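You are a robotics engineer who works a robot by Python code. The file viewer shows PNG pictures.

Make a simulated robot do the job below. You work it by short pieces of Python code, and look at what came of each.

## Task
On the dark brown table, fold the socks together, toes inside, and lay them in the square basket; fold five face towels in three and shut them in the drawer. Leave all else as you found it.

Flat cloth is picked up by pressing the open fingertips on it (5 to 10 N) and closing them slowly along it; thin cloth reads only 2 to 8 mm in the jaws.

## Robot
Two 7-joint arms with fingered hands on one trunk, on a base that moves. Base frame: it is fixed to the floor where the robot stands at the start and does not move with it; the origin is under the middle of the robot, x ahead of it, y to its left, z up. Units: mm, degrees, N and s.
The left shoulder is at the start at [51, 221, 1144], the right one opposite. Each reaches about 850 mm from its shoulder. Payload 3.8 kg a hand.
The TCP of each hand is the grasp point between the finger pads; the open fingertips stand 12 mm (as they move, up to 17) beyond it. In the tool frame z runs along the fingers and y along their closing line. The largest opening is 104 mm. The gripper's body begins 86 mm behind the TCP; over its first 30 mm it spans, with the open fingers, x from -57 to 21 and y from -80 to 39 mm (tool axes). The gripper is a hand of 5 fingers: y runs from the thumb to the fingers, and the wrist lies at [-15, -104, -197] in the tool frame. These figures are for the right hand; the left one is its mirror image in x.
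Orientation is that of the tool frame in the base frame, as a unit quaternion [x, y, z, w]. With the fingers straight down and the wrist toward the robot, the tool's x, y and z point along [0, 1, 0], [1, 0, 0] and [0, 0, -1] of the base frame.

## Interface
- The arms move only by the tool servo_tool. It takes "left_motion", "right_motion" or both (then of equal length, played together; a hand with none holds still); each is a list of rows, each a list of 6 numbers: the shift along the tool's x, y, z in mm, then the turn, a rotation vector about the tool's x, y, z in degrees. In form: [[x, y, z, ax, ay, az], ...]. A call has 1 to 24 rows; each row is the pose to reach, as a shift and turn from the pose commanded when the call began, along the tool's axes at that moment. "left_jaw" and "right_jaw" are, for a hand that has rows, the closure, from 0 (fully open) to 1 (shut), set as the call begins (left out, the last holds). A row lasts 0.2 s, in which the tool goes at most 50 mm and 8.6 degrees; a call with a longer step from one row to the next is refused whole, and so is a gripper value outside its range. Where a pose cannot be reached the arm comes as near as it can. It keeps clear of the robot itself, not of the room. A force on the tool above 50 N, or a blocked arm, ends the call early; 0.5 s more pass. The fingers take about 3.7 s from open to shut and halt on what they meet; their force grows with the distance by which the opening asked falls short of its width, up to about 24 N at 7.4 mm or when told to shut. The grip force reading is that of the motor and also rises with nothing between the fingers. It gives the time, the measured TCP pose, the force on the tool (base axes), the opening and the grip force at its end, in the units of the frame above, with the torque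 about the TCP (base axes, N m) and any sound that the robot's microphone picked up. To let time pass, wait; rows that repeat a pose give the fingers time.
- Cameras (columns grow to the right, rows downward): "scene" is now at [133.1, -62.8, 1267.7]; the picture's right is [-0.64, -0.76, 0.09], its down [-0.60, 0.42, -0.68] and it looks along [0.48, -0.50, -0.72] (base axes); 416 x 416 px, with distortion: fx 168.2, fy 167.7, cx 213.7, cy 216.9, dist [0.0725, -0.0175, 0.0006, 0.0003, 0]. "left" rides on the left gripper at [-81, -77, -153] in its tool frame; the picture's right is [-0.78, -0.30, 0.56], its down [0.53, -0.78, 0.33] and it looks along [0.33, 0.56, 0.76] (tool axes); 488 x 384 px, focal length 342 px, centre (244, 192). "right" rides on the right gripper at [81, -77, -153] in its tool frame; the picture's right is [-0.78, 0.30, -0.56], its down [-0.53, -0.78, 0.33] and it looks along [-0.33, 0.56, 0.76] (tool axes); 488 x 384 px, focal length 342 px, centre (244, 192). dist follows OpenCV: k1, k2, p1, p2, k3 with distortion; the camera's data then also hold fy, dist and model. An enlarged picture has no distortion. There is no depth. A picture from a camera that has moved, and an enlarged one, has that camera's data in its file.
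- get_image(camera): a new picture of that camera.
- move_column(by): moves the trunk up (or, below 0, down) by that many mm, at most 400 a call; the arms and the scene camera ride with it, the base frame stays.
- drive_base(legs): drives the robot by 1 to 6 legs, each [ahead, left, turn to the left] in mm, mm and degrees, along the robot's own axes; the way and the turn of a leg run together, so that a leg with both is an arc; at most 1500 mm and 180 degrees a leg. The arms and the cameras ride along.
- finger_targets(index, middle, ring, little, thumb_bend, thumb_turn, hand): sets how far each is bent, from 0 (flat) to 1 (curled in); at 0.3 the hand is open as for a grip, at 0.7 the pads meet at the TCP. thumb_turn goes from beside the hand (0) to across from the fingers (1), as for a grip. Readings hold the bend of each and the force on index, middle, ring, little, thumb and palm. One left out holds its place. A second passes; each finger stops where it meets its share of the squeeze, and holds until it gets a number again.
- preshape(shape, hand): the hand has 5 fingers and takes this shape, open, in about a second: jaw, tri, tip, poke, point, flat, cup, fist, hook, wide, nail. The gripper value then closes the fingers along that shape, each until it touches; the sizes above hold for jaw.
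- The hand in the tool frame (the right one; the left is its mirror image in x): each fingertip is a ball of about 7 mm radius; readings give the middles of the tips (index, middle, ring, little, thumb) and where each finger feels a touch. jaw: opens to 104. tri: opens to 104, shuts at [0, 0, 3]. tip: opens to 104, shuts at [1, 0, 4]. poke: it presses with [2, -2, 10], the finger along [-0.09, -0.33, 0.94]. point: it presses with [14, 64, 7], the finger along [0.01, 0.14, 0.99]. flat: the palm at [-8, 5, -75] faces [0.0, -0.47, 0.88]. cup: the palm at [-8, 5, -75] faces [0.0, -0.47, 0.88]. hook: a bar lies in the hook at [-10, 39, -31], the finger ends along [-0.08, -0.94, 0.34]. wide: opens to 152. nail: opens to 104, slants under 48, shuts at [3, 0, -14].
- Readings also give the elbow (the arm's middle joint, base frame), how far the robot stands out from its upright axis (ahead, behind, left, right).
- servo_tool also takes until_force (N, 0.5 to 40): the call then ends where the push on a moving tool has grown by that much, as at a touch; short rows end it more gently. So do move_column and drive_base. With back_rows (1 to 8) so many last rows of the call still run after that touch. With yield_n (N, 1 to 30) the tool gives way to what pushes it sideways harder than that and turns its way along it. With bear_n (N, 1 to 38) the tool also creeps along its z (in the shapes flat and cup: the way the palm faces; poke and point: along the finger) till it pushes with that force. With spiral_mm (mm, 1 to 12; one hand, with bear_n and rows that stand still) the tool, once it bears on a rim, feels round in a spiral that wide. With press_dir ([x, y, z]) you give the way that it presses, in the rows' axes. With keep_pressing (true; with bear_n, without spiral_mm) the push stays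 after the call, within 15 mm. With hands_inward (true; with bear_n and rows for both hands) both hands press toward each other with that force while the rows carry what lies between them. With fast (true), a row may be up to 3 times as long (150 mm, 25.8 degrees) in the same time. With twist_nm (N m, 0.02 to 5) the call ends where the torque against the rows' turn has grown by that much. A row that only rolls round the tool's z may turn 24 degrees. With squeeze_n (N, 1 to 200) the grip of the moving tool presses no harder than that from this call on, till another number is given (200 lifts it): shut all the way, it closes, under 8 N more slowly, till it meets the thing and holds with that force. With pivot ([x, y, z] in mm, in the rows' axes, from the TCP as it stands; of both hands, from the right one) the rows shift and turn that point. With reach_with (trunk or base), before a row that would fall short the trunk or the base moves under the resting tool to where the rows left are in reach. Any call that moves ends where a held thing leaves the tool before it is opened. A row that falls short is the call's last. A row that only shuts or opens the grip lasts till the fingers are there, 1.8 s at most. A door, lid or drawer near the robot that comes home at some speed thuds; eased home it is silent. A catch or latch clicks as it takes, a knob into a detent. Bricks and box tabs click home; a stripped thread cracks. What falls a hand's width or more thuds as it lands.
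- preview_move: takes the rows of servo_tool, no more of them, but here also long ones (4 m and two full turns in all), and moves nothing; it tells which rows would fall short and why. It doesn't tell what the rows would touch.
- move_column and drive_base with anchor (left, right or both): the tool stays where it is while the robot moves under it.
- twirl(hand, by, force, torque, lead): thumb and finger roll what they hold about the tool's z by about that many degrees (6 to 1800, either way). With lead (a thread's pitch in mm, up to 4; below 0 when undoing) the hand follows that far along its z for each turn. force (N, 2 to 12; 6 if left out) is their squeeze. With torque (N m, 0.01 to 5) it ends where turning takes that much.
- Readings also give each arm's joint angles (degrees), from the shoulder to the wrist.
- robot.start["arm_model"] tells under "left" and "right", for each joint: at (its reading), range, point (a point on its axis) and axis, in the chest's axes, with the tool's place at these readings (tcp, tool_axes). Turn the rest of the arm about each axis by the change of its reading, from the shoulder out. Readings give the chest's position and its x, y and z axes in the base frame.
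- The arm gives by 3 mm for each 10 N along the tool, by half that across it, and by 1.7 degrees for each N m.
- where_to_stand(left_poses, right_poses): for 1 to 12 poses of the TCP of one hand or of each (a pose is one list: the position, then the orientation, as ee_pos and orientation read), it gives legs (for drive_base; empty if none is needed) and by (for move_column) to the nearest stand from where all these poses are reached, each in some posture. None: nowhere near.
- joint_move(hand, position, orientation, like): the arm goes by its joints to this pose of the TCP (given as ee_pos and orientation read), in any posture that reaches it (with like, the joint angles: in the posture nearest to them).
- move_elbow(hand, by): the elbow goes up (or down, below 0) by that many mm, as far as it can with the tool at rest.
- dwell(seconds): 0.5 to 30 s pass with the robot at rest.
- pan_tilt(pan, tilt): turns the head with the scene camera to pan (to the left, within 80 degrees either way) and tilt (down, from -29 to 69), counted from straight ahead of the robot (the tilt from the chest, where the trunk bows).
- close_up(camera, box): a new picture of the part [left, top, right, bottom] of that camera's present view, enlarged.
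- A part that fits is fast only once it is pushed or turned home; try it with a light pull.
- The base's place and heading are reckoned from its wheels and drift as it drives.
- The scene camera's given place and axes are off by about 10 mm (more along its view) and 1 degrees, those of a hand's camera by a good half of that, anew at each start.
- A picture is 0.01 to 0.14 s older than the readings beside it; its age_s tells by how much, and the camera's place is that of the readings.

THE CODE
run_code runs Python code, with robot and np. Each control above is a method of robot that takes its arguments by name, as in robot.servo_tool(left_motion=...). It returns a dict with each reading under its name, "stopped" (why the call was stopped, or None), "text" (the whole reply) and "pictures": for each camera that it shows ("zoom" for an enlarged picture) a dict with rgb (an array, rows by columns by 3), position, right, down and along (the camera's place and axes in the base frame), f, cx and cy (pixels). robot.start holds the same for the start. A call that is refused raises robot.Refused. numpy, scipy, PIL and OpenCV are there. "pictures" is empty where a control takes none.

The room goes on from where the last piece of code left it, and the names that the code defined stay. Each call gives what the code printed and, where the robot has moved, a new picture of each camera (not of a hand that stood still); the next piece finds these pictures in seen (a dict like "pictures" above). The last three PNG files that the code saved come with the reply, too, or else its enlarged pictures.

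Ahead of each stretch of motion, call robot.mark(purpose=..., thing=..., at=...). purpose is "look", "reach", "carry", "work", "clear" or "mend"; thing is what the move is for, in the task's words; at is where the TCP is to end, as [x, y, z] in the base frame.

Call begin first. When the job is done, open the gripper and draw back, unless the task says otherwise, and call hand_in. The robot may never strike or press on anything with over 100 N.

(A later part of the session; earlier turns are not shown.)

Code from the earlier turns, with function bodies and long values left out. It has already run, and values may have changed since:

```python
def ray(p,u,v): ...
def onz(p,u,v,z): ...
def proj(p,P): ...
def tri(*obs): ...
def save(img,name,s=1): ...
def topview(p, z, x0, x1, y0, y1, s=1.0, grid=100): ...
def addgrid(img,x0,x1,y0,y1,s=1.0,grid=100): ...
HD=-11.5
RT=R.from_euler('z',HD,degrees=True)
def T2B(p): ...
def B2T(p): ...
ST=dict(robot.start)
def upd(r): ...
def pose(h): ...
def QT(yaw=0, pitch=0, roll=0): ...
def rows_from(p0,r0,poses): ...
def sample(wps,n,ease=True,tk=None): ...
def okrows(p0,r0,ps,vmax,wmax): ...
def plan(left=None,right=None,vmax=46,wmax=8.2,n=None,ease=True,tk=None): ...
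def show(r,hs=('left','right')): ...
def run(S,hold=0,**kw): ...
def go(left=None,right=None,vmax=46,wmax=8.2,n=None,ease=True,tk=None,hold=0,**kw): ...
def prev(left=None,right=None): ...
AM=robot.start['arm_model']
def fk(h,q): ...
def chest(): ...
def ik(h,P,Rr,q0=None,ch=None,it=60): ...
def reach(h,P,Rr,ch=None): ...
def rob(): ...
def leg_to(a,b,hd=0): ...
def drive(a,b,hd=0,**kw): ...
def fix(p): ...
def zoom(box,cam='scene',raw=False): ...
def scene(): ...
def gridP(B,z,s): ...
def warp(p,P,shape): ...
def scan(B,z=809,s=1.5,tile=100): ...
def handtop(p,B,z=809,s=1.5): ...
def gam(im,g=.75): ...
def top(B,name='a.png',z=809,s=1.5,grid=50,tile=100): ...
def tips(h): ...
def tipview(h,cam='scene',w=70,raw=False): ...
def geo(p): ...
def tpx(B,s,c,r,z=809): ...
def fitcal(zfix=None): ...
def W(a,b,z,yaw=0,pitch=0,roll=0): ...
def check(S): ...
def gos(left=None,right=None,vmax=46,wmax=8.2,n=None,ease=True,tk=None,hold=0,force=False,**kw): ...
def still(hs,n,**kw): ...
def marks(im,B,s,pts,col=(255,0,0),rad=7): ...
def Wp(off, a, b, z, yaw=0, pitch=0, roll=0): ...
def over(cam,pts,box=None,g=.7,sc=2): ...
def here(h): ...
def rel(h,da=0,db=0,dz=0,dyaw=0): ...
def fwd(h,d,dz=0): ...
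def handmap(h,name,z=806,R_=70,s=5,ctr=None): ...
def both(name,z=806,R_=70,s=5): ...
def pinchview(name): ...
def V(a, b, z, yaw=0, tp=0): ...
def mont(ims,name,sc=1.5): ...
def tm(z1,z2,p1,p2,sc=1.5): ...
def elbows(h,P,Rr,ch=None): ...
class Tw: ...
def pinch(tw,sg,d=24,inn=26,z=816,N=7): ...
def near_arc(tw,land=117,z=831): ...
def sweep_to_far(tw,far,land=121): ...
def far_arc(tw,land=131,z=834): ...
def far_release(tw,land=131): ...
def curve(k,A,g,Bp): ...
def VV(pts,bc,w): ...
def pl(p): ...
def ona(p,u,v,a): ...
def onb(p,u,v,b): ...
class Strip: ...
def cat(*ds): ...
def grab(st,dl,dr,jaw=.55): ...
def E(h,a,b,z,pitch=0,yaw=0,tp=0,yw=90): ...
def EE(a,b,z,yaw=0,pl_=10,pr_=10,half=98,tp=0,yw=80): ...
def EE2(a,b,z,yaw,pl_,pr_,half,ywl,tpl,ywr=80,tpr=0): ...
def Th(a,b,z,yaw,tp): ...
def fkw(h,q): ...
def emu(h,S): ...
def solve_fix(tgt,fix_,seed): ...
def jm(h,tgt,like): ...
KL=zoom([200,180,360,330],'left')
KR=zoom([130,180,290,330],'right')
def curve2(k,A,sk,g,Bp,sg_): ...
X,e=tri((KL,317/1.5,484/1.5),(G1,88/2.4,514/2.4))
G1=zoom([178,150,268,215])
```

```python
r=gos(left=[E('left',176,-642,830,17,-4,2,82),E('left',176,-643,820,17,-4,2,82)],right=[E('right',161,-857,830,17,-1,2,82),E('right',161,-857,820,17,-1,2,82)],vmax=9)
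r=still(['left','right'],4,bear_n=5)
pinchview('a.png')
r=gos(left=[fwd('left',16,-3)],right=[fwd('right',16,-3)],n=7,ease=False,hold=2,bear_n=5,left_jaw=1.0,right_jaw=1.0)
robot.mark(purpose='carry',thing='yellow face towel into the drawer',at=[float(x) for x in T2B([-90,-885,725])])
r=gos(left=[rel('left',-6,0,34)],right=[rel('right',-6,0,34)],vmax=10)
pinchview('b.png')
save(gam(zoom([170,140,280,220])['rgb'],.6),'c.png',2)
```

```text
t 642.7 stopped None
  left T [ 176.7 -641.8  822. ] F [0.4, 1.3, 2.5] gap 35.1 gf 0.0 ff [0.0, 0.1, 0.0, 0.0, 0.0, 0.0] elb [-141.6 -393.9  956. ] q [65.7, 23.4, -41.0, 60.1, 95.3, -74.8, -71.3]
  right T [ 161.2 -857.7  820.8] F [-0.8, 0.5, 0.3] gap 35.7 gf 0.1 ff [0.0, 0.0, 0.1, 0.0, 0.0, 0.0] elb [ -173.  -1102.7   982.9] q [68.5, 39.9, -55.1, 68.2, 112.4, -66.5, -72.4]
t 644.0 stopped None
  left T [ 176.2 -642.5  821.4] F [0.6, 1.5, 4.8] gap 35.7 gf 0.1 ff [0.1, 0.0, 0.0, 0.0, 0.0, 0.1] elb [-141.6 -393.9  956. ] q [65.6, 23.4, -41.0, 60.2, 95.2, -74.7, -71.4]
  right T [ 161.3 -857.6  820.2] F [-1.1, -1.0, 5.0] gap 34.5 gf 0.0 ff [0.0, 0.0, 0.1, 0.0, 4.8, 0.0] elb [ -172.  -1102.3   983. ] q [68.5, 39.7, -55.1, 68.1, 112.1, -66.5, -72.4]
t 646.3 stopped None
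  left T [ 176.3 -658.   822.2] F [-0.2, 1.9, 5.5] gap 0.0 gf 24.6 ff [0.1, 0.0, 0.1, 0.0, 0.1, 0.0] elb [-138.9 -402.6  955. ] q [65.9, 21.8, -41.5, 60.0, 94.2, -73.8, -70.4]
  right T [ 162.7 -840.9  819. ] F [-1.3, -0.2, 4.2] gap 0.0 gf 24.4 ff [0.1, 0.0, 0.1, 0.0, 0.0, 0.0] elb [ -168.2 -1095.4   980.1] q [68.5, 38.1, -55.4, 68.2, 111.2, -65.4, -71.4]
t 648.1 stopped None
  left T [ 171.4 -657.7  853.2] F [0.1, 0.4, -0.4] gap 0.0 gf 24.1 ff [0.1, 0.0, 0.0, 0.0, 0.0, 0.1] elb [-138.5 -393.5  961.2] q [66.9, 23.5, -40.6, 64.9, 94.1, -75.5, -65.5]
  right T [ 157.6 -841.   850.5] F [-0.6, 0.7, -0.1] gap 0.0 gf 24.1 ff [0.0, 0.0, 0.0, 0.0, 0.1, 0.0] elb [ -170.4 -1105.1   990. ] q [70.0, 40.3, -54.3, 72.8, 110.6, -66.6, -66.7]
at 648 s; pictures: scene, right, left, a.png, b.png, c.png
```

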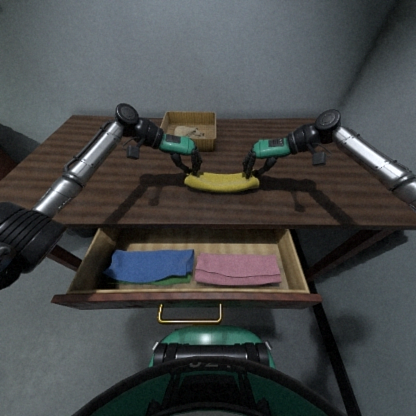

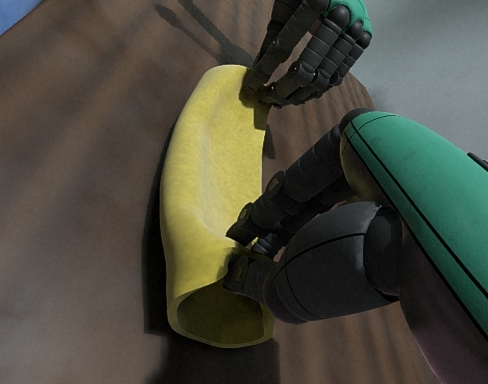

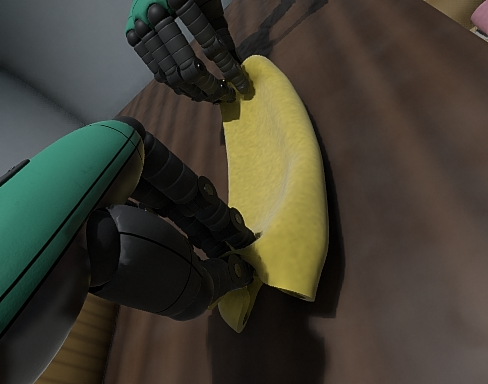

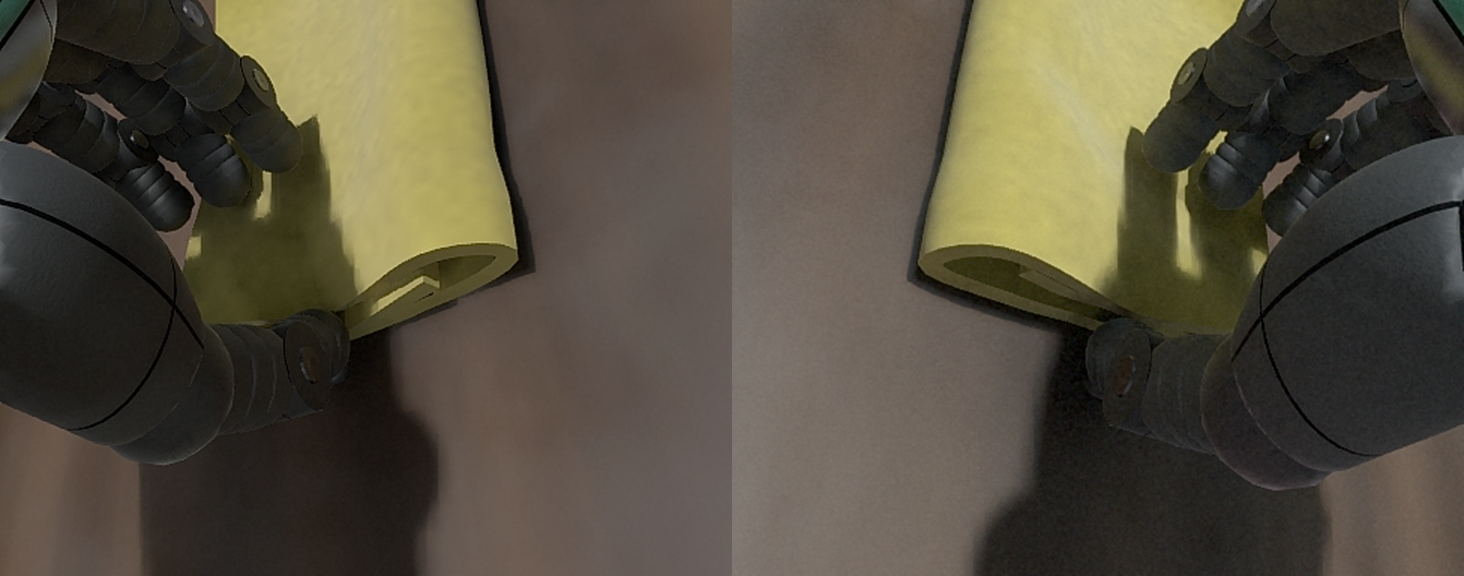

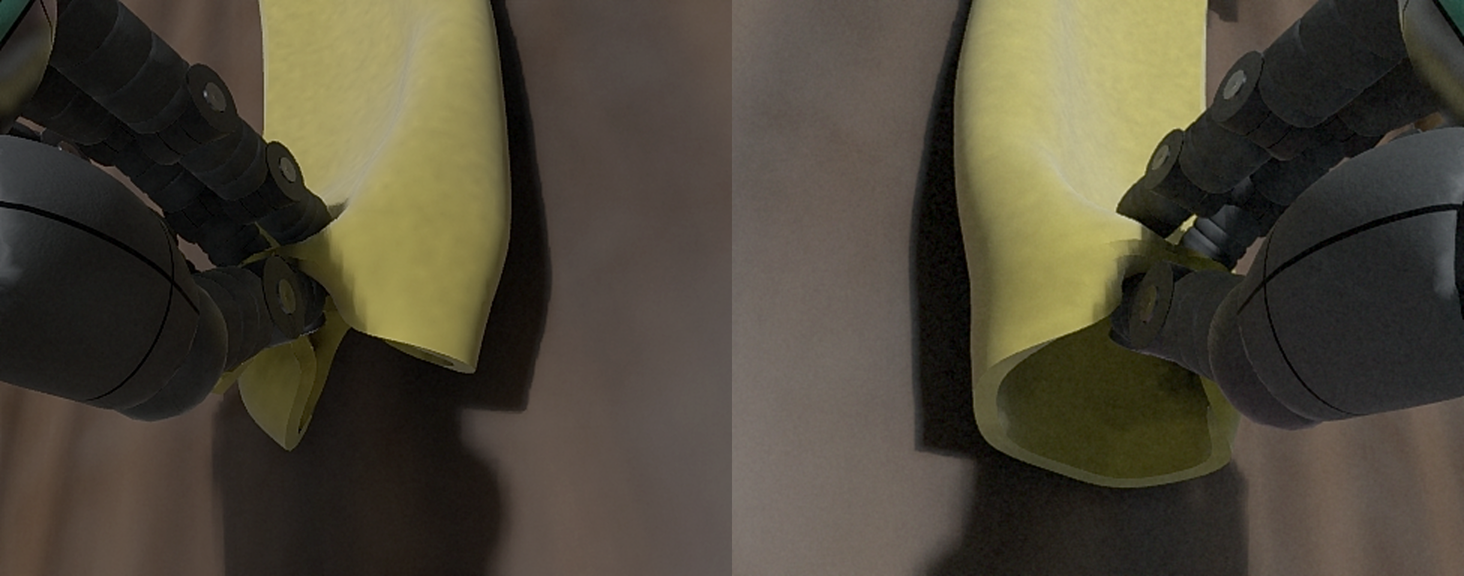

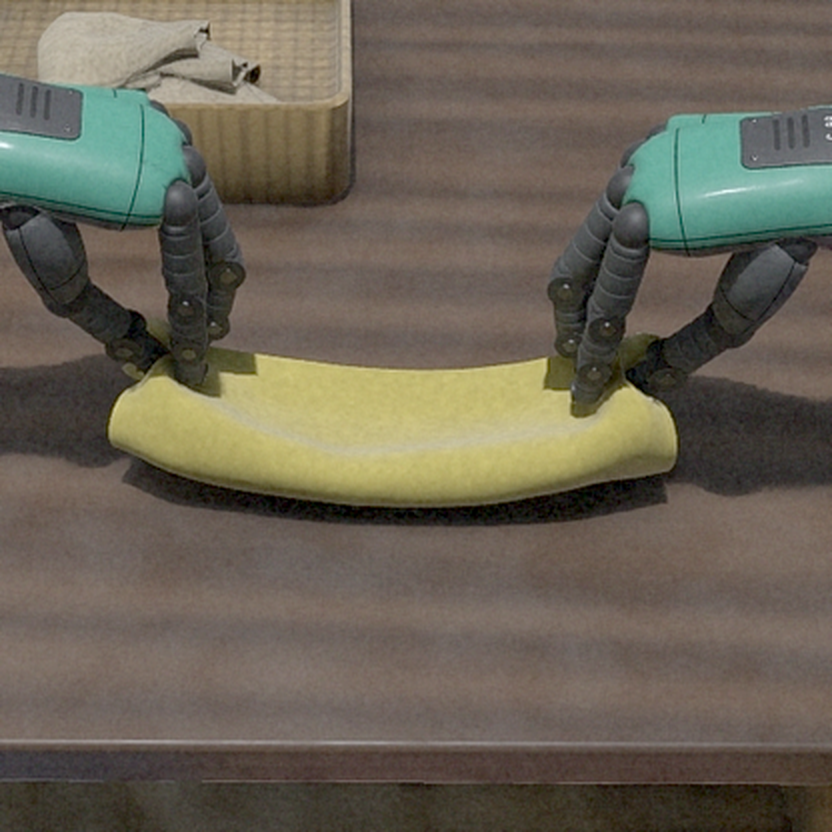

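```python
print(here('left'),here('right'))
scene()
```

```text
(array([ 171.4, -657.7,  853.2]), Rotation.from_matrix(array([[ 1. , -0.1, -0. ],
                            [-0.1, -0.9, -0.3],
                            [ 0. ,  0.3, -1. ]]))) (array([ 157.6, -841. ,  850.5]), Rotation.from_matrix(array([[-0.9,  0.3,  0.1],
                            [ 0.4,  0.9,  0.3],
                            [-0. ,  0.3, -1. ]])))
at 648 s; pictures: none, as the robot has not moved
```

```python
z=robot.get_image(camera='scene')
from PIL import Image
Image.fromarray(z['pictures']['scene']['rgb']).resize((832,832)).save('s0.png')
z=robot.close_up(camera='scene',box=[90,150,320,320])
Image.fromarray(z['pictures']['zoom']['rgb']).save('s1.png')
```

```text
at 648 s; pictures: s0.png, s1.png
```

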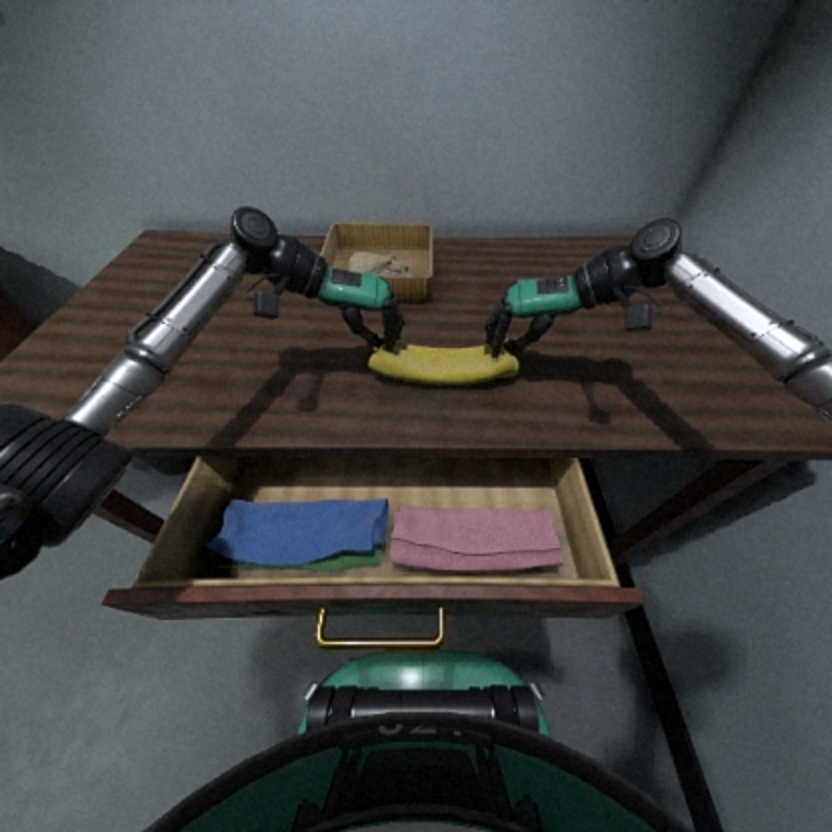

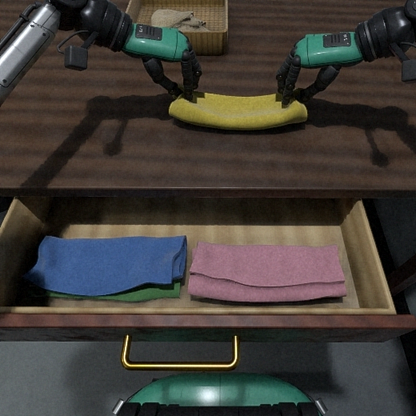

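```python
robot.mark(purpose='carry',thing='yellow face towel into the drawer',at=[float(x) for x in T2B([-90,-790,725])])
w=cat(EE(120,-760,886,-3,14,13,92,2),EE(-10,-782,884,-2,9,4,92),EE(-84,-790,835,-1,6,-5,92),EE(-92,-790,782,-1,5,-9,92))
r=gos(**w,vmax=34)
z=zoom([130,170,320,320]);save(gam(z['rgb']),'s1.png')
```

```text
t 651.3 stopped None
  left T [ -91.1 -699.1  781.7] F [0.1, -0.6, -0.2] gap 0.0 gf 23.6 ff [0.0, 0.1, 0.0, 0.0, 0.0, 0.0] elb [-256.4 -294.9  919.1] q [40.5, 46.8, -52.5, 128.5, 65.0, -61.9, -18.3]
  right T [ -93.5 -881.4  782.7] F [-0.4, 1.7, -0.1] gap 0.0 gf 24.6 ff [0.1, 0.0, 0.0, 0.0, 0.0, 0.1] elb [ -300.4 -1207.9  1037. ] q [58.1, 74.6, -65.6, 131.9, 82.8, -58.8, -27.6]
at 652 s; pictures: scene, right, left, s1.png
```

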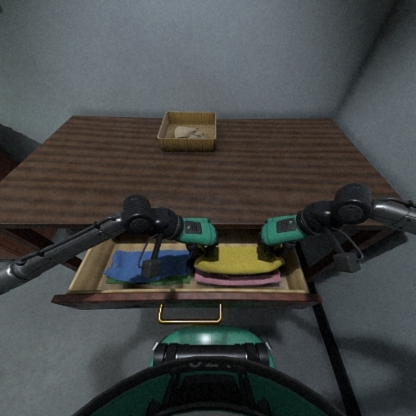

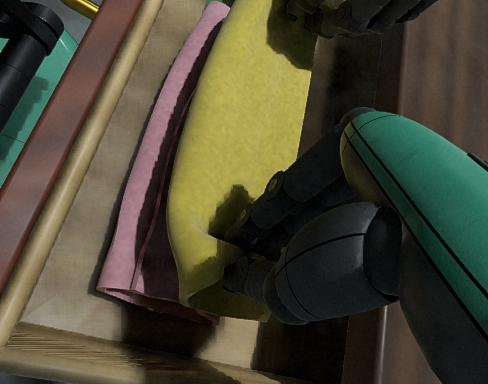

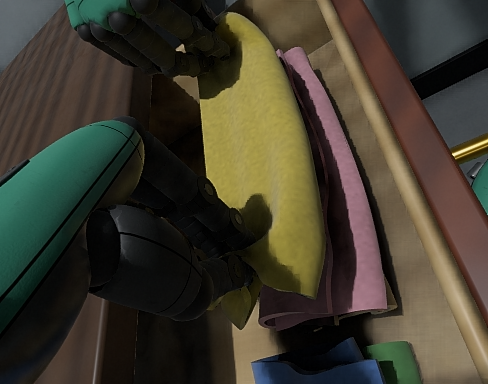

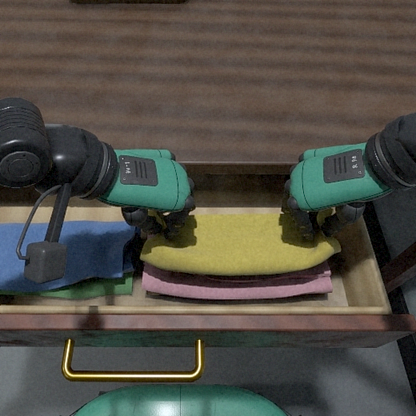

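```python
w=EE(-90,-790,726,-1,5,-10,92.5)
r=gos(**w,vmax=14)
z=zoom([130,170,320,320]);save(gam(z['rgb']),'s1.png')
```

```text
t 653.3 stopped None
  left T [ -88.  -698.2  726.2] F [-0.3, -1.8, 1.3] gap 0.0 gf 24.2 ff [0.0, 0.0, 0.0, 0.0, 0.0, 0.1] elb [-269.3 -298.6  907. ] q [36.4, 45.9, -55.6, 122.3, 62.2, -55.6, -24.5]
  right T [ -92.  -882.6  726.5] F [-0.2, 2.8, 0.8] gap 0.0 gf 24.1 ff [0.0, 0.0, 0.1, 0.0, 0.1, 0.0] elb [ -295.  -1199.8  1015. ] q [53.1, 70.8, -69.2, 126.5, 76.2, -54.4, -29.4]
at 654 s; pictures: scene, right, left, s1.png
```

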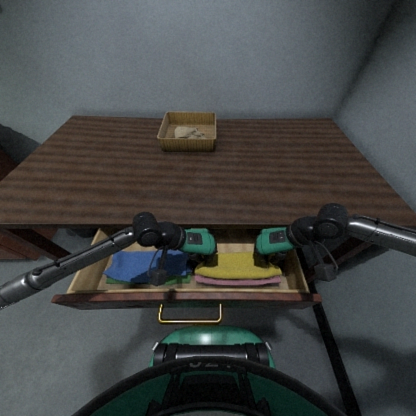

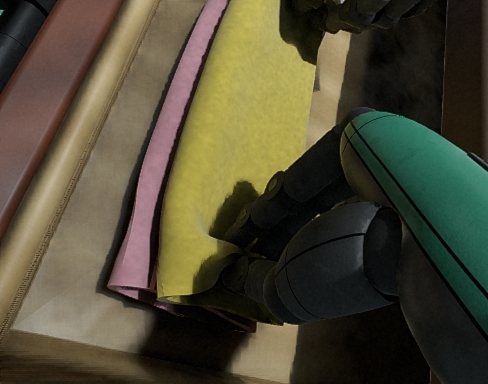

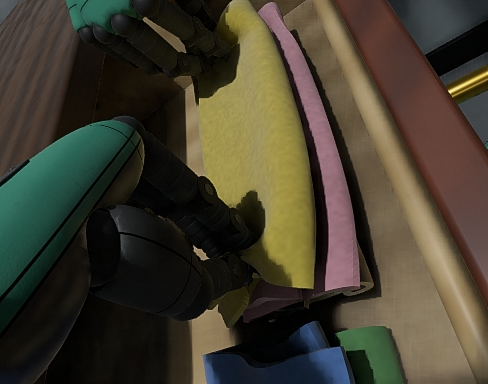

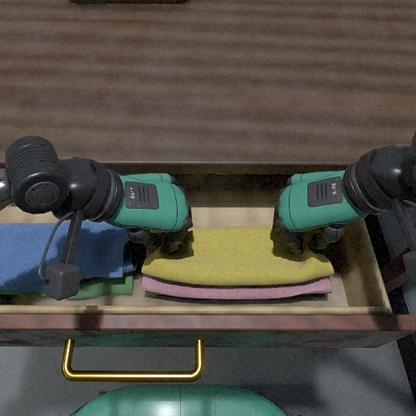

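```python
r=gos(**EE(-90,-790,720,-1,5,-10,93),vmax=14,n=2)
robot.mark(purpose='clear',thing='yellow face towel',at=[float(x) for x in T2B([-90,-790,800])])
r=gos(**EE(-90,-790,726,-1,5,-10,93),n=4,ease=False,hold=2,left_jaw=.67,right_jaw=.67)
z=zoom([130,170,320,320]);save(gam(z['rgb']),'s1.png')
```

```text
t 654.5 stopped None
  left T [ -88.4 -698.   721.6] F [-0.3, -2.6, 3.0] gap 0.0 gf 24.4 ff [0.0, 0.0, 0.0, 0.0, 0.0, 0.0] elb [-271.2 -298.8  905.9] q [35.9, 46.0, -55.8, 121.8, 62.0, -54.9, -25.0]
  right T [ -91.5 -882.9  720.3] F [-0.1, 3.3, 1.9] gap 0.0 gf 24.2 ff [0.0, 0.1, 0.0, 0.1, 0.0, 0.0] elb [ -294.2 -1199.5  1013.1] q [52.6, 70.5, -69.5, 125.7, 75.7, -53.8, -29.9]
t 656.7 stopped None
  left T [ -88.  -695.4  724.5] F [0.4, 0.6, 0.2] gap 31.3 gf 4.0 ff [0.1, 0.0, 0.0, 0.1, 0.1, 0.0] elb [-270.3 -297.   907.1] q [36.1, 46.3, -55.5, 122.3, 62.3, -55.4, -24.7]
  right T [ -91.7 -883.2  724.8] F [-0.5, 0.4, 0.4] gap 28.1 gf 3.7 ff [0.0, 0.0, 0.0, 0.0, 0.0, 0.0] elb [ -293.1 -1199.5  1014.1] q [53.1, 70.4, -69.2, 126.3, 75.3, -55.0, -28.4]
at 657 s; pictures: scene, right, left, s1.png
```

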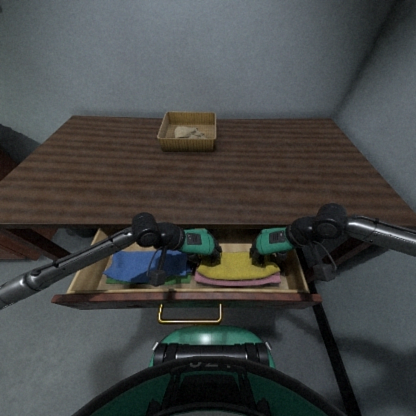

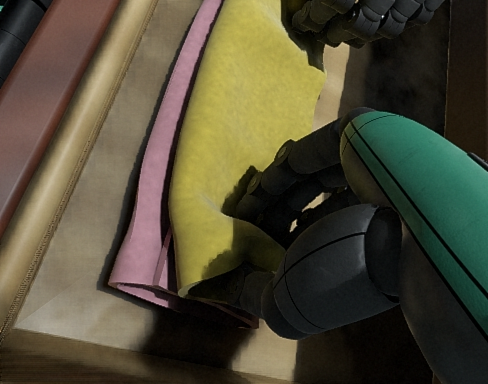

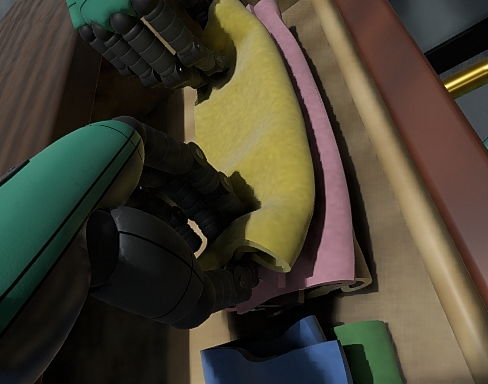

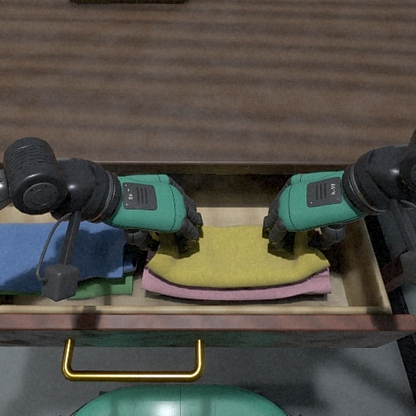

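```python
Lw=[E('left',-88,-683,727,4,-1,0,80),E('left',-88,-668,742,4,-1,0,80),E('left',-92,-655,800,6,-1,0,80)]
Rw=[E('right',-92,-895,727,-12,-1,0,80),E('right',-92,-904,745,-14,-1,0,80),E('right',-95,-906,800,-12,-1,0,80)]
r=gos(left=Lw,right=Rw,vmax=18)
z=zoom([130,170,320,320]);save(gam(z['rgb']),'s1.png')
```

```text
t 659.4 stopped None
  left T [ -93.1 -655.6  800.1] F [0.2, 0.7, -0.3] gap 33.1 gf 0.1 ff [0.1, 0.0, 0.0, 0.1, 0.0, 0.0] elb [-279.5 -257.7  951. ] q [38.3, 57.2, -47.0, 132.7, 73.9, -58.6, -22.9]
  right T [ -95.  -906.6  800.3] F [-0.6, 0.6, 0.1] gap 34.2 gf 0.1 ff [0.0, 0.0, 0.0, 0.1, 0.0, 0.0] elb [ -309.7 -1213.1  1050. ] q [58.7, 77.6, -62.2, 132.8, 86.0, -63.4, -29.0]
at 659 s; pictures: scene, right, left, s1.png
```

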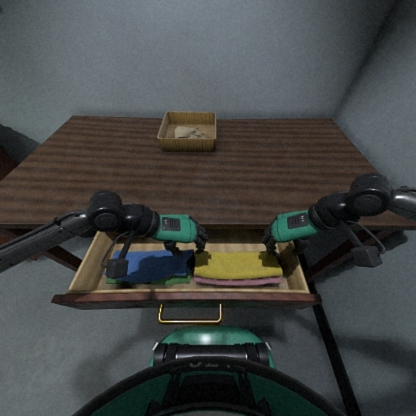

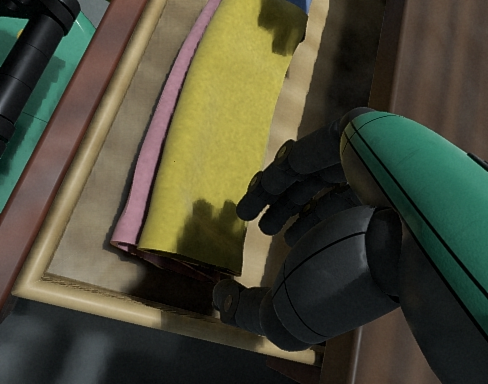

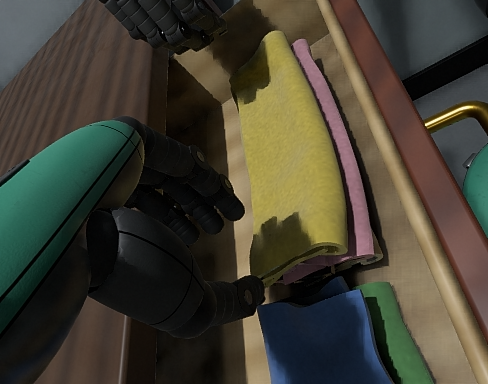

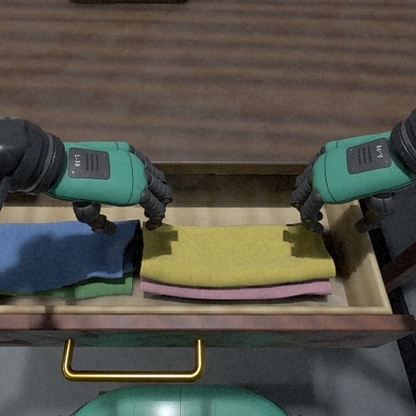

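```python
zl=zoom([210,10,430,340],'left');save(gam(zl['rgb']),'s1.png')
zr=zoom([80,0,330,320],'right');save(gam(zr['rgb']),'s2.png')
zs=zoom([185,225,300,300]);save(gam(zs['rgb']),'s3.png')
print(zl['rgb'].shape,zr['rgb'].shape,zs['rgb'].shape)
```

```text
(384, 488, 3) (384, 488, 3) (416, 416, 3)
at 659 s; pictures: s1.png, s2.png, s3.png
```

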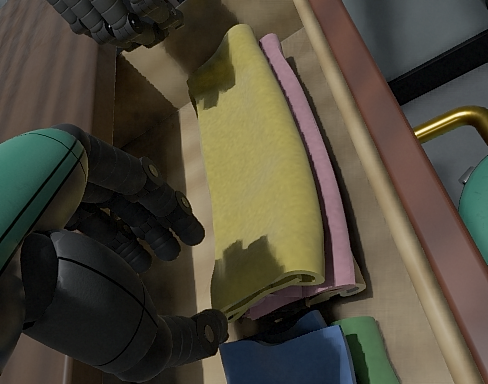

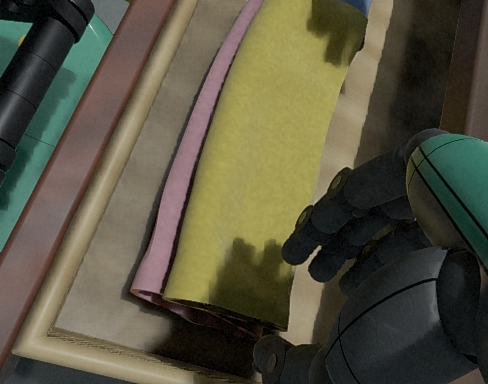

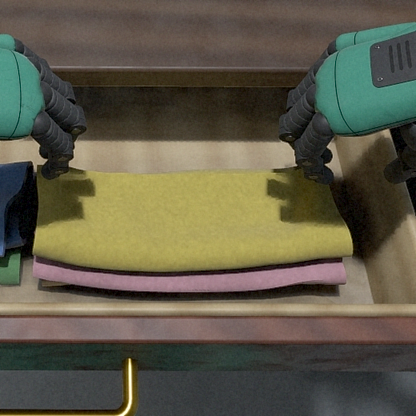

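```python
for obs in [((zl,240,26),(zr,164,296),(zs,352,252)),((zl,324,277),(zs,34,250)),((zr,287,328),(zl,190,76))]:
    X,e=tri(*obs);print(B2T(X),np.round(e,1))
print(B2T(rob()[0]),rob()[1]-HD)
for k in ST:
    if 'stand' in k or 'out' in k or 'chest' in k or 'column' in k: print(k,ST[k])
print(list(ST.keys()))
zz=zoom([250,250,400,384],'left');save(gam(zz['rgb']),'s1.png')
zz=zoom([90,230,260,340],'right');save(gam(zz['rgb']),'s2.png')
zz=zoom([95,235,210,300]);save(gam(zz['rgb']),'s3.png')
```

```text
[-133.2 -910.9  741.3] [6.5 6.5 2.5]
[-131.7 -663.5  744. ] [1.6 1.6]
[ -61.1 -908.6  733.7] [1.3 1.3]
[-445.6 -710.1    0. ] -0.40000000000000036
stands out [420.0, 370.0, 530.0, 570.0]
chest position [47.1, -584.7, 1106.8]
chest axes [[0.9595, -0.2019, -0.1962], [0.2059, 0.9786, 0.0], [0.192, -0.0404, 0.9806]]
left joints allow a turn about the tool's z of [190.0, -40.0]
right joints allow a turn about the tool's z of [30.0, -180.0]
right hand out of reach, approached as far as the arm can row 1
['stopped', 'text', 'time', 'left_ee_pos', 'left_orientation', 'left_contact_force', 'left_torque', 'left_finger_gap', 'left_finger_force', 'left_shape', 'left_bend', 'left_finger forces', 'left_fingertips', 'left_joint angles', 'left_elbow', 'right_ee_pos', 'right_orientation', 'right_contact_force', 'right_torque', 'right_finger_gap', 'right_finger_force', 'right_shape', 'right_bend', 'right_finger forces', 'right_fingertips', 'right_joint angles', 'right_elbow', 'trunk travel left (down, up)', 'robot x, y, heading', 'stands out', 'chest position', 'chest axes', 'head pan, tilt', 'pictures', 'arm_model', "left joints allow a turn about the tool's z of", "right joints allow a turn about the tool's z of", 'left_mean force', 'right_mean force', 'right_touch', 'left_touch', 'stopped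 in row 7 (right hand)', 'stopped in row 6 (right hand)', 'stopped in row 4 (right hand)', 'stopped in row 8 (right hand)', 'right hand out of reach, approached as far as the arm can']
at 659 s; pictures: s1.png, s2.png, s3.png
```

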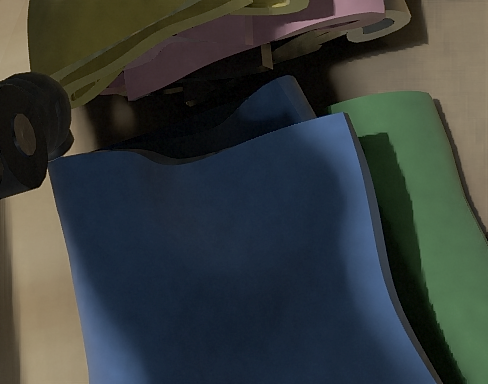

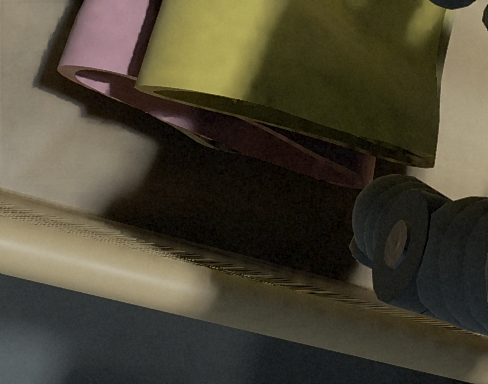

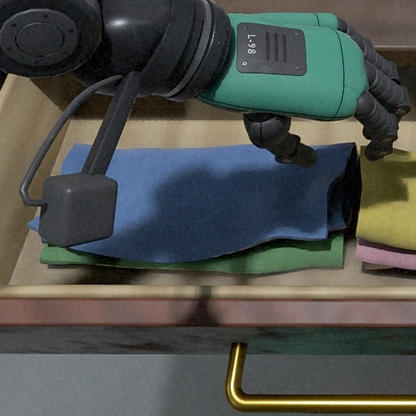

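```python
print('start',B2T([0,0,0]),HD)
c,A=chest()
for back in (150,200,240,280):
    ch=(c+RT.apply([-back,0,0]),A)
    q=np.array(ST['left_joint angles'],float)
    print('back',back)
    for tg in [E('left',-93-back,-656,800,6,-1,0,80),V(-300,-640,770,-35,30),V(-275,-645,725,-5,52),V(-232,-647,704,0,55),V(-130,-649,704,0,55),V(-21,-650,704,0,55)]:
        q,e,el=ik('left',tg[0],tg[1],q,ch,80);print('  ',np.round(q),round(e,1),np.round(B2T(el)))
print(np.array(AM['left']['range']))
P=[V(-232,-647,704,0,55),V(-21,-650,704,0,55)]
print(robot.where_to_stand(left_poses=[list(map(float,p))+list(map(float,r_.as_quat())) for p,r_ in P])['text'])
```

```text
start [-582.5 -148.     0. ] -11.5
back 150
   [ 38.  57. -47. 132.  74. -59. -24.] 0.0 [-429. -258.  951.]
   [-46.  18. -26. 142. -40. -19.  10.] 30.6 [-750. -412.  922.]
   [-53. -22. -14. 121. -30.  30.  -1.] 0.3 [-760. -603.  958.]
   [-41. -22. -12. 111. -19.  31.  -6.] 0.1 [-727. -602.  913.]
   [-22. -22.  -9. 103. -13.  20. -11.] 0.0 [-654. -601.  858.]
   [ -0. -22.  -3.  88.  -5.  15. -17.] 0.0 [-555. -599.  828.]
back 200
   [ 38.  57. -47. 132.  74. -59. -24.] 0.0 [-479. -258.  951.]
   [-24.  31. -30. 142. -28. -37.  17.] 16.0 [-705. -350.  875.]
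   [-44. -21. -13. 119. -30.  22.   0.] 0.0 [-784. -602.  921.]
   [-32. -21. -11. 108. -17.  25.  -8.] 0.3 [-744. -601.  883.]
   [-12. -21.  -7.  97.  -9.  17. -14.] 0.0 [-661. -600.  839.]
   [ 10. -21.  -0.  78.  -2.  15. -19.] 0.1 [-556. -597.  827.]
back 240
   [ 38.  57. -47. 132.  74. -59. -24.] 0.0 [-519. -258.  951.]
   [ -4.  44. -38. 142. -21. -48.  29.] 0.0 [-654. -299.  880.]
   [ -20.   16.  -33.  116. -105.  -35.   99.] 0.0 [-745. -423.  843.]
   [ -10.   14.  -35.  105. -109.  -40.  110.] 0.1 [-703. -437.  823.]
   [   5.    7.  -30.   91. -104.  -33.  108.] 0.0 [-627. -470.  807.]
   [  25.    3.  -30.   69. -104.  -30.  115.] 0.1 [-526. -493.  821.]
back 280
   [ 38.  57. -47. 132.  74. -59. -24.] 0.0 [-559. -258.  951.]
   [  4.  43. -38. 136. -13. -48.  27.] 0.3 [-662. -306.  871.]
   [ -16.   10.  -29.  113. -104.  -28.   97.] 0.1 [-769. -453.  830.]
   [  -6.    9.  -31.  100. -109.  -35.  110.] 0.1 [-721. -459.  814.]
   [  11.    4.  -28.   84. -106.  -29.  110.] 0.0 [-636. -486.  807.]
   [  33.    0.  -30.   57. -108.  -30.  123.] 0.0 [-526. -505.  838.]
[[ -66.  170.]
 [ -23.  147.]
 [-147.  147.]
 [   2.  144.]
 [-164.  164.]
 [-115.  115.]
 [-172.  172.]]
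legs: [[0.0, -150.0, 0.0]]
by: 0.0
at 659 s; pictures: scene
```

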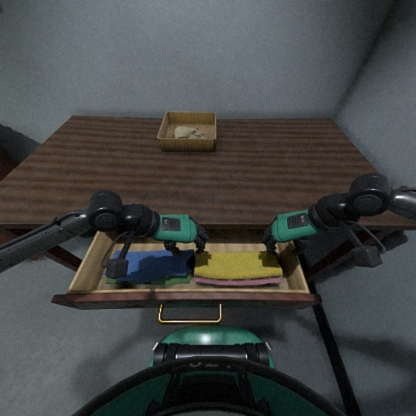

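```python
def simp(h,ws,ch,n=40):
    q=np.array(ST[h+'_joint angles'],float);S=sample(ws,n,False,None);Q=[q];es=[]
    for p,r_ in S:
        q,e,el=ik(h,p,r_,q,ch,30);Q.append(q);es.append(e)
    Q=np.array(Q);return Q,max(es),el
for back,lat in ((240,0),(280,0),(260,-40)):
    ch=(c+RT.apply([-back,lat,0]),A)
    st=rel('left',-back,lat)
    for nm,ws in dict(
        h0=[st,V(-300,-640,765,-35,35),V(-275,-640,728,-5,52),V(-232,-640,704,0,55),V(-21,-643,704,0,55)],
        h15=[st,V(-300,-635,765,-45,35),V(-275,-632,728,-18,52),V(-232,-640,704,-15,55),V(-21,-643,704,-15,55)],
        f=[st,V(-290,-580,760,-45,40),V(-245,-530,705,-20,68),V(-208,-530,700,-20,68),V(3,-533,700,-20,68)]).items():
        Q,e,el=simp('left',ws,ch)
        print(back,lat,nm,'err',round(e,1),'maxstep',np.round(abs(np.diff(Q,axis=0)).max(0)))
        for i in (10,20,30,40):print('     ',np.round(Q[i]))
```

```text
240 0 h0 err 6.5 maxstep [ 5. 12.  4.  5. 17. 11. 15.]
      [  8.  57. -38. 142.  16. -42.  12.]
      [-26.  20. -26. 134. -46. -23.  31.]
      [-22. -22.  -8. 104. -16.  20.  -7.]
      [ 19. -21.   4.  69.  -8.  16. -14.]
240 0 h15 err 3.3 maxstep [ 5. 11.  4.  5.  7. 10.  5.]
      [ 11.  61. -40. 142.  17. -41.   9.]
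      [-23.  29. -26. 134. -44. -23.  31.]
      [-19. -21.  -4. 105. -54.  19.  20.]
      [ 19. -19.   6.  72. -53.  15.  20.]
240 0 f err 3.5 maxstep [6. 6. 4. 6. 8. 7. 5.]
      [  3.  69. -32. 142.  16. -30.  12.]
      [-32.  23.  -7. 128. -36.   3.  21.]
      [-12.  -3.   5.  95. -31.  36.   9.]
      [ 27.  -2.   6.  55. -31.  36.   7.]
280 0 h0 err 0.3 maxstep [ 5. 11.  4.  7. 22.  9. 25.]
      [ 16.  56. -41. 139.  19. -43.  11.]
      [-13.  27. -30. 130. -42. -30.  37.]
      [  -5.    7.  -28.   99. -111.  -31.  111.]
      [  32.    0.  -28.   58. -111.  -28.  124.]
280 0 h15 err 0.5 maxstep [ 5. 10.  4.  6.  6.  8.  3.]
      [ 18.  58. -41. 138.  23. -42.   6.]
      [-13.  30. -28. 129. -35. -26.  28.]
      [-11. -21.  -2. 100. -58.  17.  24.]
      [ 29. -21.  13.  60. -55.  18.  17.]
280 0 f err 0.5 maxstep [6. 6. 3. 9. 7. 6. 4.]
      [ 11.  66. -35. 138.  23. -32.   7.]
      [-22.  27. -10. 123. -27.  -2.  18.]
      [ -5.  -0.   2.  89. -26.  33.   7.]
      [ 38.  -1.   5.  38. -25.  40.   1.]
260 -40 h0 err 0.3 maxstep [ 5. 12.  4.  6. 14. 10. 12.]
      [  8.  67. -35. 142.  19. -36.  16.]
      [-22.  30. -21. 134. -42. -25.  39.]
      [-18. -22.  -1. 104. -33.  18.  13.]
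      [ 23. -21.  13.  67. -32.  16.   9.]
260 -40 h15 err 0.5 maxstep [4. 8. 3. 5. 7. 6. 5.]
      [ 10.  69. -36. 141.  23. -34.  11.]
      [-22.  34. -19. 133. -35. -20.  31.]
      [-15. -13.  -2. 104. -52.  16.  25.]
      [ 22. -13.   5.  69. -51.  14.  24.]
260 -40 f err 0.5 maxstep [ 7.  7.  5.  7. 10.  6.  8.]
      [  2.  78. -29. 140.  17. -23.  18.]
      [-29.  29.  -2. 125. -34.   5.  28.]
      [ -8.   1.   7.  91. -30.  36.  14.]
      [ 33.   2.   7.  47. -30.  40.   9.]
at 659 s; pictures: none, as the robot has not moved
```

```python
out=[]
def walk(n,o,d=0):
    if isinstance(o,dict):
        if 'rgb' in o and 'position' in o:
            p=B2T(o['position'])
            if p[2]>1130: out.append((n,np.round(p)))
        elif d<2:
            for k,v in list(o.items())[:60]: walk(n+'.'+str(k),v,d+1)
    elif isinstance(o,(list,tuple)) and d<2:
        for i,v in enumerate(o[:20]): walk(n+'[%d]'%i,v,d+1)
for n,o in list(globals().items()):
    if n not in('out',): walk(n,o)
out.sort(key=lambda x:x[1][0])
for o in out[:25]:print(o)
print('now',B2T(zs['position']))
```

```text
('S0.scene', array([-440., -183., 1268.]))
('z1', array([-440., -183., 1268.]))
('z2', array([-440., -183., 1268.]))
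('z3', array([-440., -183., 1268.]))
('za', array([-440., -183., 1268.]))
('zb', array([-440., -183., 1268.]))
('zc', array([-440., -183., 1268.]))
('zd', array([-440., -183., 1268.]))
('ST.pictures.scene', array([-440., -183., 1268.]))
('H1', array([-312., -440., 1346.]))
('D1', array([-310., -441., 1346.]))
('D2', array([-310., -441., 1346.]))
('H2', array([-309., -438., 1346.]))
('z', array([-288., -714., 1217.]))
('zs', array([-288., -714., 1217.]))
('s', array([-288., -714., 1217.]))
('G1', array([-288., -714., 1216.]))
('Y0', array([-288., -714., 1217.]))
('zz', array([-288., -714., 1217.]))
('Y1', array([-287., -714., 1216.]))
('seen.scene', array([-272., -712., 1211.]))
('zSL', array([-196., -626., 1347.]))
('zSR', array([-196., -626., 1347.]))
('z2_', array([-196., -626., 1347.]))
('G0', array([-173., -304., 1346.]))
now [-288.  -713.7 1216.7]
at 659 s; pictures: none, as the robot has not moved
```

```python
P=[V(-272,-655,728,0,52),V(-232,-655,704,0,55),V(-21,-657,704,0,55)]
print(robot.where_to_stand(right_poses=[list(map(float,p))+list(map(float,r_.as_quat())) for p,r_ in P])['text'])
for back,lat in ((60,270),(130,250),(130,290),(180,250)):
    ch=(c+RT.apply([-back,lat,0]),A)
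    st=rel('right',-back,lat)
    for nm,ws in dict(
        h0=[st,V(-280,-660,790,35,30),V(-275,-655,728,5,52),V(-232,-655,704,0,55),V(-21,-657,704,0,55)],
        h15=[st,V(-280,-665,790,45,30),V(-275,-665,728,18,52),V(-232,-655,704,15,55),V(-21,-657,704,15,55)]).items():
        Q,e,el=simp('right',ws,ch)
        print(back,lat,nm,'err',round(e,1),'maxstep',np.round(abs(np.diff(Q,axis=0)).max(0)))
        for i in (10,20,30,40):print('     ',np.round(Q[i]))
```

```text
legs: [[0.0, 225.0, 0.0]]
by: -100.0
60 270 h0 err 177.6 maxstep [ 48.  94.  11.  29.  23. 106.  24.]
      [ 101.  127. -134.  142.  113.  -27.  -83.]
      [  95.  146. -145.  142.  162.  -24. -140.]
      [ 103.  146. -145.  142.  162.  -12. -120.]
      [  75.   50. -134.  107.  126.   90.  -42.]
60 270 h15 err 180.0 maxstep [ 51.  92.  11.  28.  16. 105.  17.]
      [ 102.  129. -134.  142.  114.  -30.  -90.]
      [  95.  146. -145.  142.  162.  -26. -149.]
      [ 103.  146. -145.  142.  162.  -17. -135.]
      [  79.   53. -137.  107.  119.   82.  -50.]
130 250 h0 err 52.5 maxstep [16.  7. 19.  4. 33. 14. 39.]
      [  77.  103. -104.  142.   77.  -15.  -29.]
      [  64.   89. -133.  142.   98.   62.  -69.]
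      [  51.   57. -123.  117.  107.   99.  -53.]
      [  64.   48. -111.   97.  124.   76.  -47.]
130 250 h15 err 137.3 maxstep [43. 71. 16. 24. 57. 97. 65.]
      [  78.  105. -105.  142.   86.  -15.  -42.]
      [ 105.  131. -146.  142.  162.  -11. -139.]
      [  66.   56. -138.  118.  108.   95.  -61.]
      [  77.   48. -127.   98.  123.   73.  -50.]
130 290 h0 err 169.5 maxstep [ 49.  92.  12.  27.  31. 105.  31.]
      [  77.  110. -104.  142.   94.  -15.  -48.]
      [ 105.  139. -146.  142.  162.  -12. -135.]
      [ 111.  145. -146.  141.  162.   -8. -118.]
      [  79.   47. -132.   97.  130.   81.  -36.]
130 290 h15 err 130.5 maxstep [41. 68. 10. 23. 58. 94. 70.]
      [  79.  112. -106.  142.  101.  -16.  -60.]
      [ 104.  138. -146.  142.  162.  -13. -142.]
      [  69.   62. -142.  117.  105.   93.  -55.]
      [  80.   52. -131.   97.  120.   72.  -45.]
180 250 h0 err 35.0 maxstep [13.  5. 16.  5. 23.  9. 20.]
      [ 67.  97. -89. 142.  55. -20.  -1.]
      [  79.   88. -135.  142.  -69.  -55.  107.]
      [  61.   54. -127.  115.  -65.  -96.  129.]
      [  71.   42. -116.   88.  -50.  -73.  138.]
180 250 h15 err 27.5 maxstep [15.  5. 17.  4. 31.  8. 30.]
      [ 63.  98. -86. 142.  58. -19.  -8.]
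      [  90.   94. -145.  142.  -72.  -45.  102.]
      [  70.   55. -134.  115.  -67.  -89.  122.]
      [  78.   43. -125.   89.  -55.  -68.  133.]
at 659 s; pictures: scene
```

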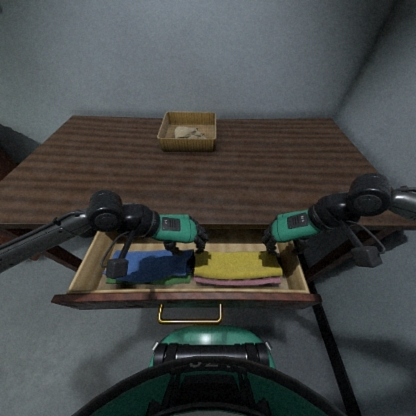

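```python
for back in (0,130,180):
    ch=(c+RT.apply([-back,0,0]),A)
    st=rel('left',-back,0)
    for pb,yw_,tp_ in ((-480,-20,68),(-500,-35,68),(-530,-45,60)):
        ws=[st,V(min(-180,-93-back-20),pb-30,800,-70,25),V(-255,pb+10,770,-55,45),V(-245,pb+5,705,yw_,tp_),V(-208,pb,700,yw_,tp_),V(3,pb-3,700,yw_,tp_)]
        Q,e,el=simp('left',ws,ch,50)
        print(back,pb,yw_,tp_,'err',round(e,1),'maxstep',np.round(abs(np.diff(Q,axis=0)).max(0)))
        for i in (10,20,30,40,50):print('     ',np.round(Q[i]))
```

```text
0 -480 -20 68 err 220.4 maxstep [17. 14. 20.  4. 21. 15. 25.]
      [  57.  111.  -95.  142.  162.  -14. -136.]
      [  88.  146. -146.  142.  162.  -30. -170.]
      [  94.  146. -146.  134.  162.  -42. -170.]
      [ 103.  146. -146.  136.  162.  -35. -170.]
      [ 118.  146. -146.  132.  162.  -31. -170.]
0 -500 -35 68 err 190.6 maxstep [21. 17. 24.  4. 21. 16. 28.]
      [  53.  106.  -91.  142.  162.  -11. -135.]
      [  88.  146. -146.  142.  161.  -33. -170.]
      [  92.  146. -146.  137.  162.  -39. -170.]
      [ 102.  146. -146.  139.  162.  -32. -170.]
      [ 113.  126. -146.  139.  162.   -8. -170.]
0 -530 -45 60 err 70.9 maxstep [23. 14. 18.  5.  8. 11. 16.]
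      [-63.  78.  35. 142.  93. -21. -62.]
      [ -64.  -22.   28.  142.  103.  -69. -143.]
      [ -61.  -22.   20.  123.  122.  -66. -169.]
      [ -43.  -16.   15.  120.  112.  -52. -159.]
      [ -20.   -7.   12.  111.  101.  -39. -143.]
130 -480 -20 68 err 249.5 maxstep [24.  8. 25.  3. 33. 10. 34.]
      [ 40. 105. -69. 142. 110.  -4. -74.]
      [ 105.  131. -145.  142.  162.  -10. -158.]
      [ 109.  140. -145.  137.  162.  -22. -147.]
      [ 123.  145. -145.  134.  144.  -22. -120.]
      [ 148.  145. -145.  126.  104.  -31.  -75.]
130 -500 -35 68 err 30.7 maxstep [25.  9. 27.  3. 43. 11. 45.]
      [  4. 106. -33. 142.  41.  -3.   2.]
      [  93.  112. -146.  142.   79.   22.  -75.]
      [  67.   69. -143.  119.   86.   85.  -74.]
      [  68.   56. -134.  104.   97.   85.  -66.]
      [  74.   46. -127.   84.  105.   72.  -54.]
130 -530 -45 60 err 38.6 maxstep [29.  4. 27.  3. 13.  6.  9.]
      [-17.  84.  -4. 142.  66. -26. -28.]
      [-62.  57.  18. 142.  33.   2. -34.]
      [-46.  33.  -5. 123.  11.  25. -35.]
      [-20.  32. -13. 111.  13.  16. -31.]
      [  8.  33. -24.  92.  14.  12. -24.]
180 -480 -20 68 err 24.2 maxstep [19.  8. 20.  4. 10. 10. 13.]
      [ 37. 105. -67. 142. 108.  -4. -73.]
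      [  81.  100. -130.  135.   88.   31.  -72.]
      [  68.   70. -137.  115.   91.   83.  -61.]
      [  64.   54. -127.   97.  102.   89.  -51.]
      [  70.   40. -121.   71.  110.   74.  -38.]
180 -500 -35 68 err 30.0 maxstep [23. 10. 24.  3. 31. 12. 30.]
      [  5. 106. -33. 142.  42.  -2.   1.]
      [ 102.  104. -146.  140.  -80.  -20.   93.]
      [  74.   67. -143.  116.  -88.  -81.  109.]
      [  72.   53. -134.   99.  -79.  -82.  118.]
      [  76.   40. -128.   74.  -72.  -69.  132.]
180 -530 -45 60 err 37.2 maxstep [27.  6. 25.  3. 17.  8. 14.]
      [-20.  87.  -2. 142.  66. -24. -26.]
      [-51.  63.  14. 142.  -2.  -8.   8.]
      [-37.  25.  -2. 120. -18.  20.  -7.]
      [-11.  26. -11. 105. -17.  13.  -2.]
      [ 17.  26. -22.  82. -16.  13.   4.]
at 659 s; pictures: none, as the robot has not moved
```

```python
print('tips',[np.round(B2T(t)[2]) for h in('left','right') for t in tips(h)])
robot.mark(purpose='reach',thing='drawer handle',at=[float(x) for x in T2B([-232,-650,704])])
r=drive(-706,-705,-0.4)
s1=zoom([130,170,290,290]);save(gam(s1['rgb']),'s1.png')
```

```text
tips [np.float64(799.0), np.float64(799.0), np.float64(803.0), np.float64(815.0), np.float64(795.0), np.float64(791.0), np.float64(791.0), np.float64(796.0), np.float64(806.0), np.float64(803.0)]
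leg [-260.5    3.3    0. ] now [-710.7 -703.9    0. ] -0.6999999999999993
t 661.9 stopped None
  left T [-354.4 -650.7  799.6] F [0.3, 0.6, -0.1] gap 33.1 gf 0.1 ff [0.1, 0.1, 0.0, 0.1, 0.0, 0.1] elb [-540.6 -252.7  951.1] q [38.3, 57.1, -47.0, 132.6, 73.9, -58.6, -23.0]
  right T [-356.8 -902.   800.1] F [-0.5, 0.3, 0.1] gap 34.2 gf 0.0 ff [0.1, 0.0, 0.0, 0.0, 0.1, 0.1] elb [ -571.8 -1208.1  1049.8] q [58.7, 77.6, -62.3, 132.8, 85.9, -63.4, -29.0]
at 662 s; pictures: scene, right, left, s1.png
```

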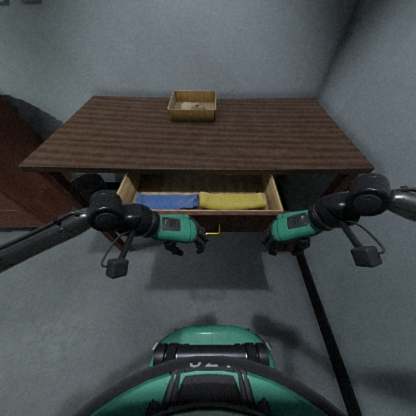

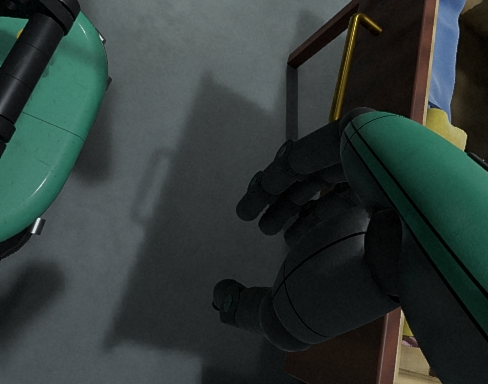

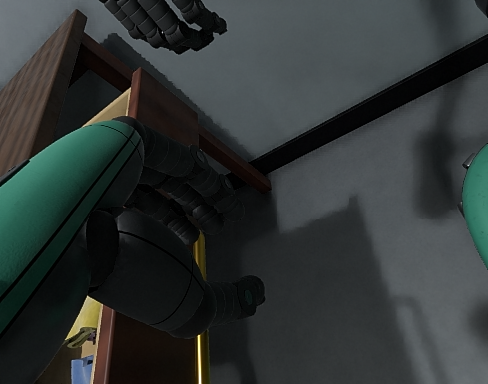

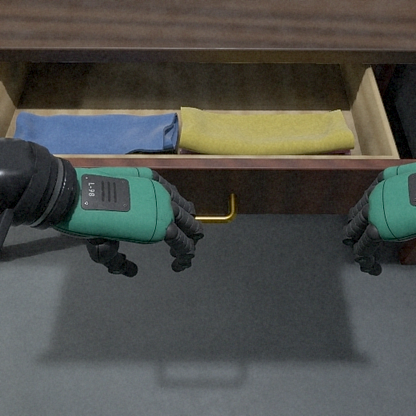

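```python
hs=zoom([195,212,240,248]);save(gam(hs['rgb']),'s1.png')
hr=zoom([290,0,430,130],'right');save(gam(hr['rgb']),'s2.png')
hl=zoom([130,220,290,384],'left');save(gam(hl['rgb']),'s3.png')
```

```text
at 662 s; pictures: s1.png, s2.png, s3.png
```

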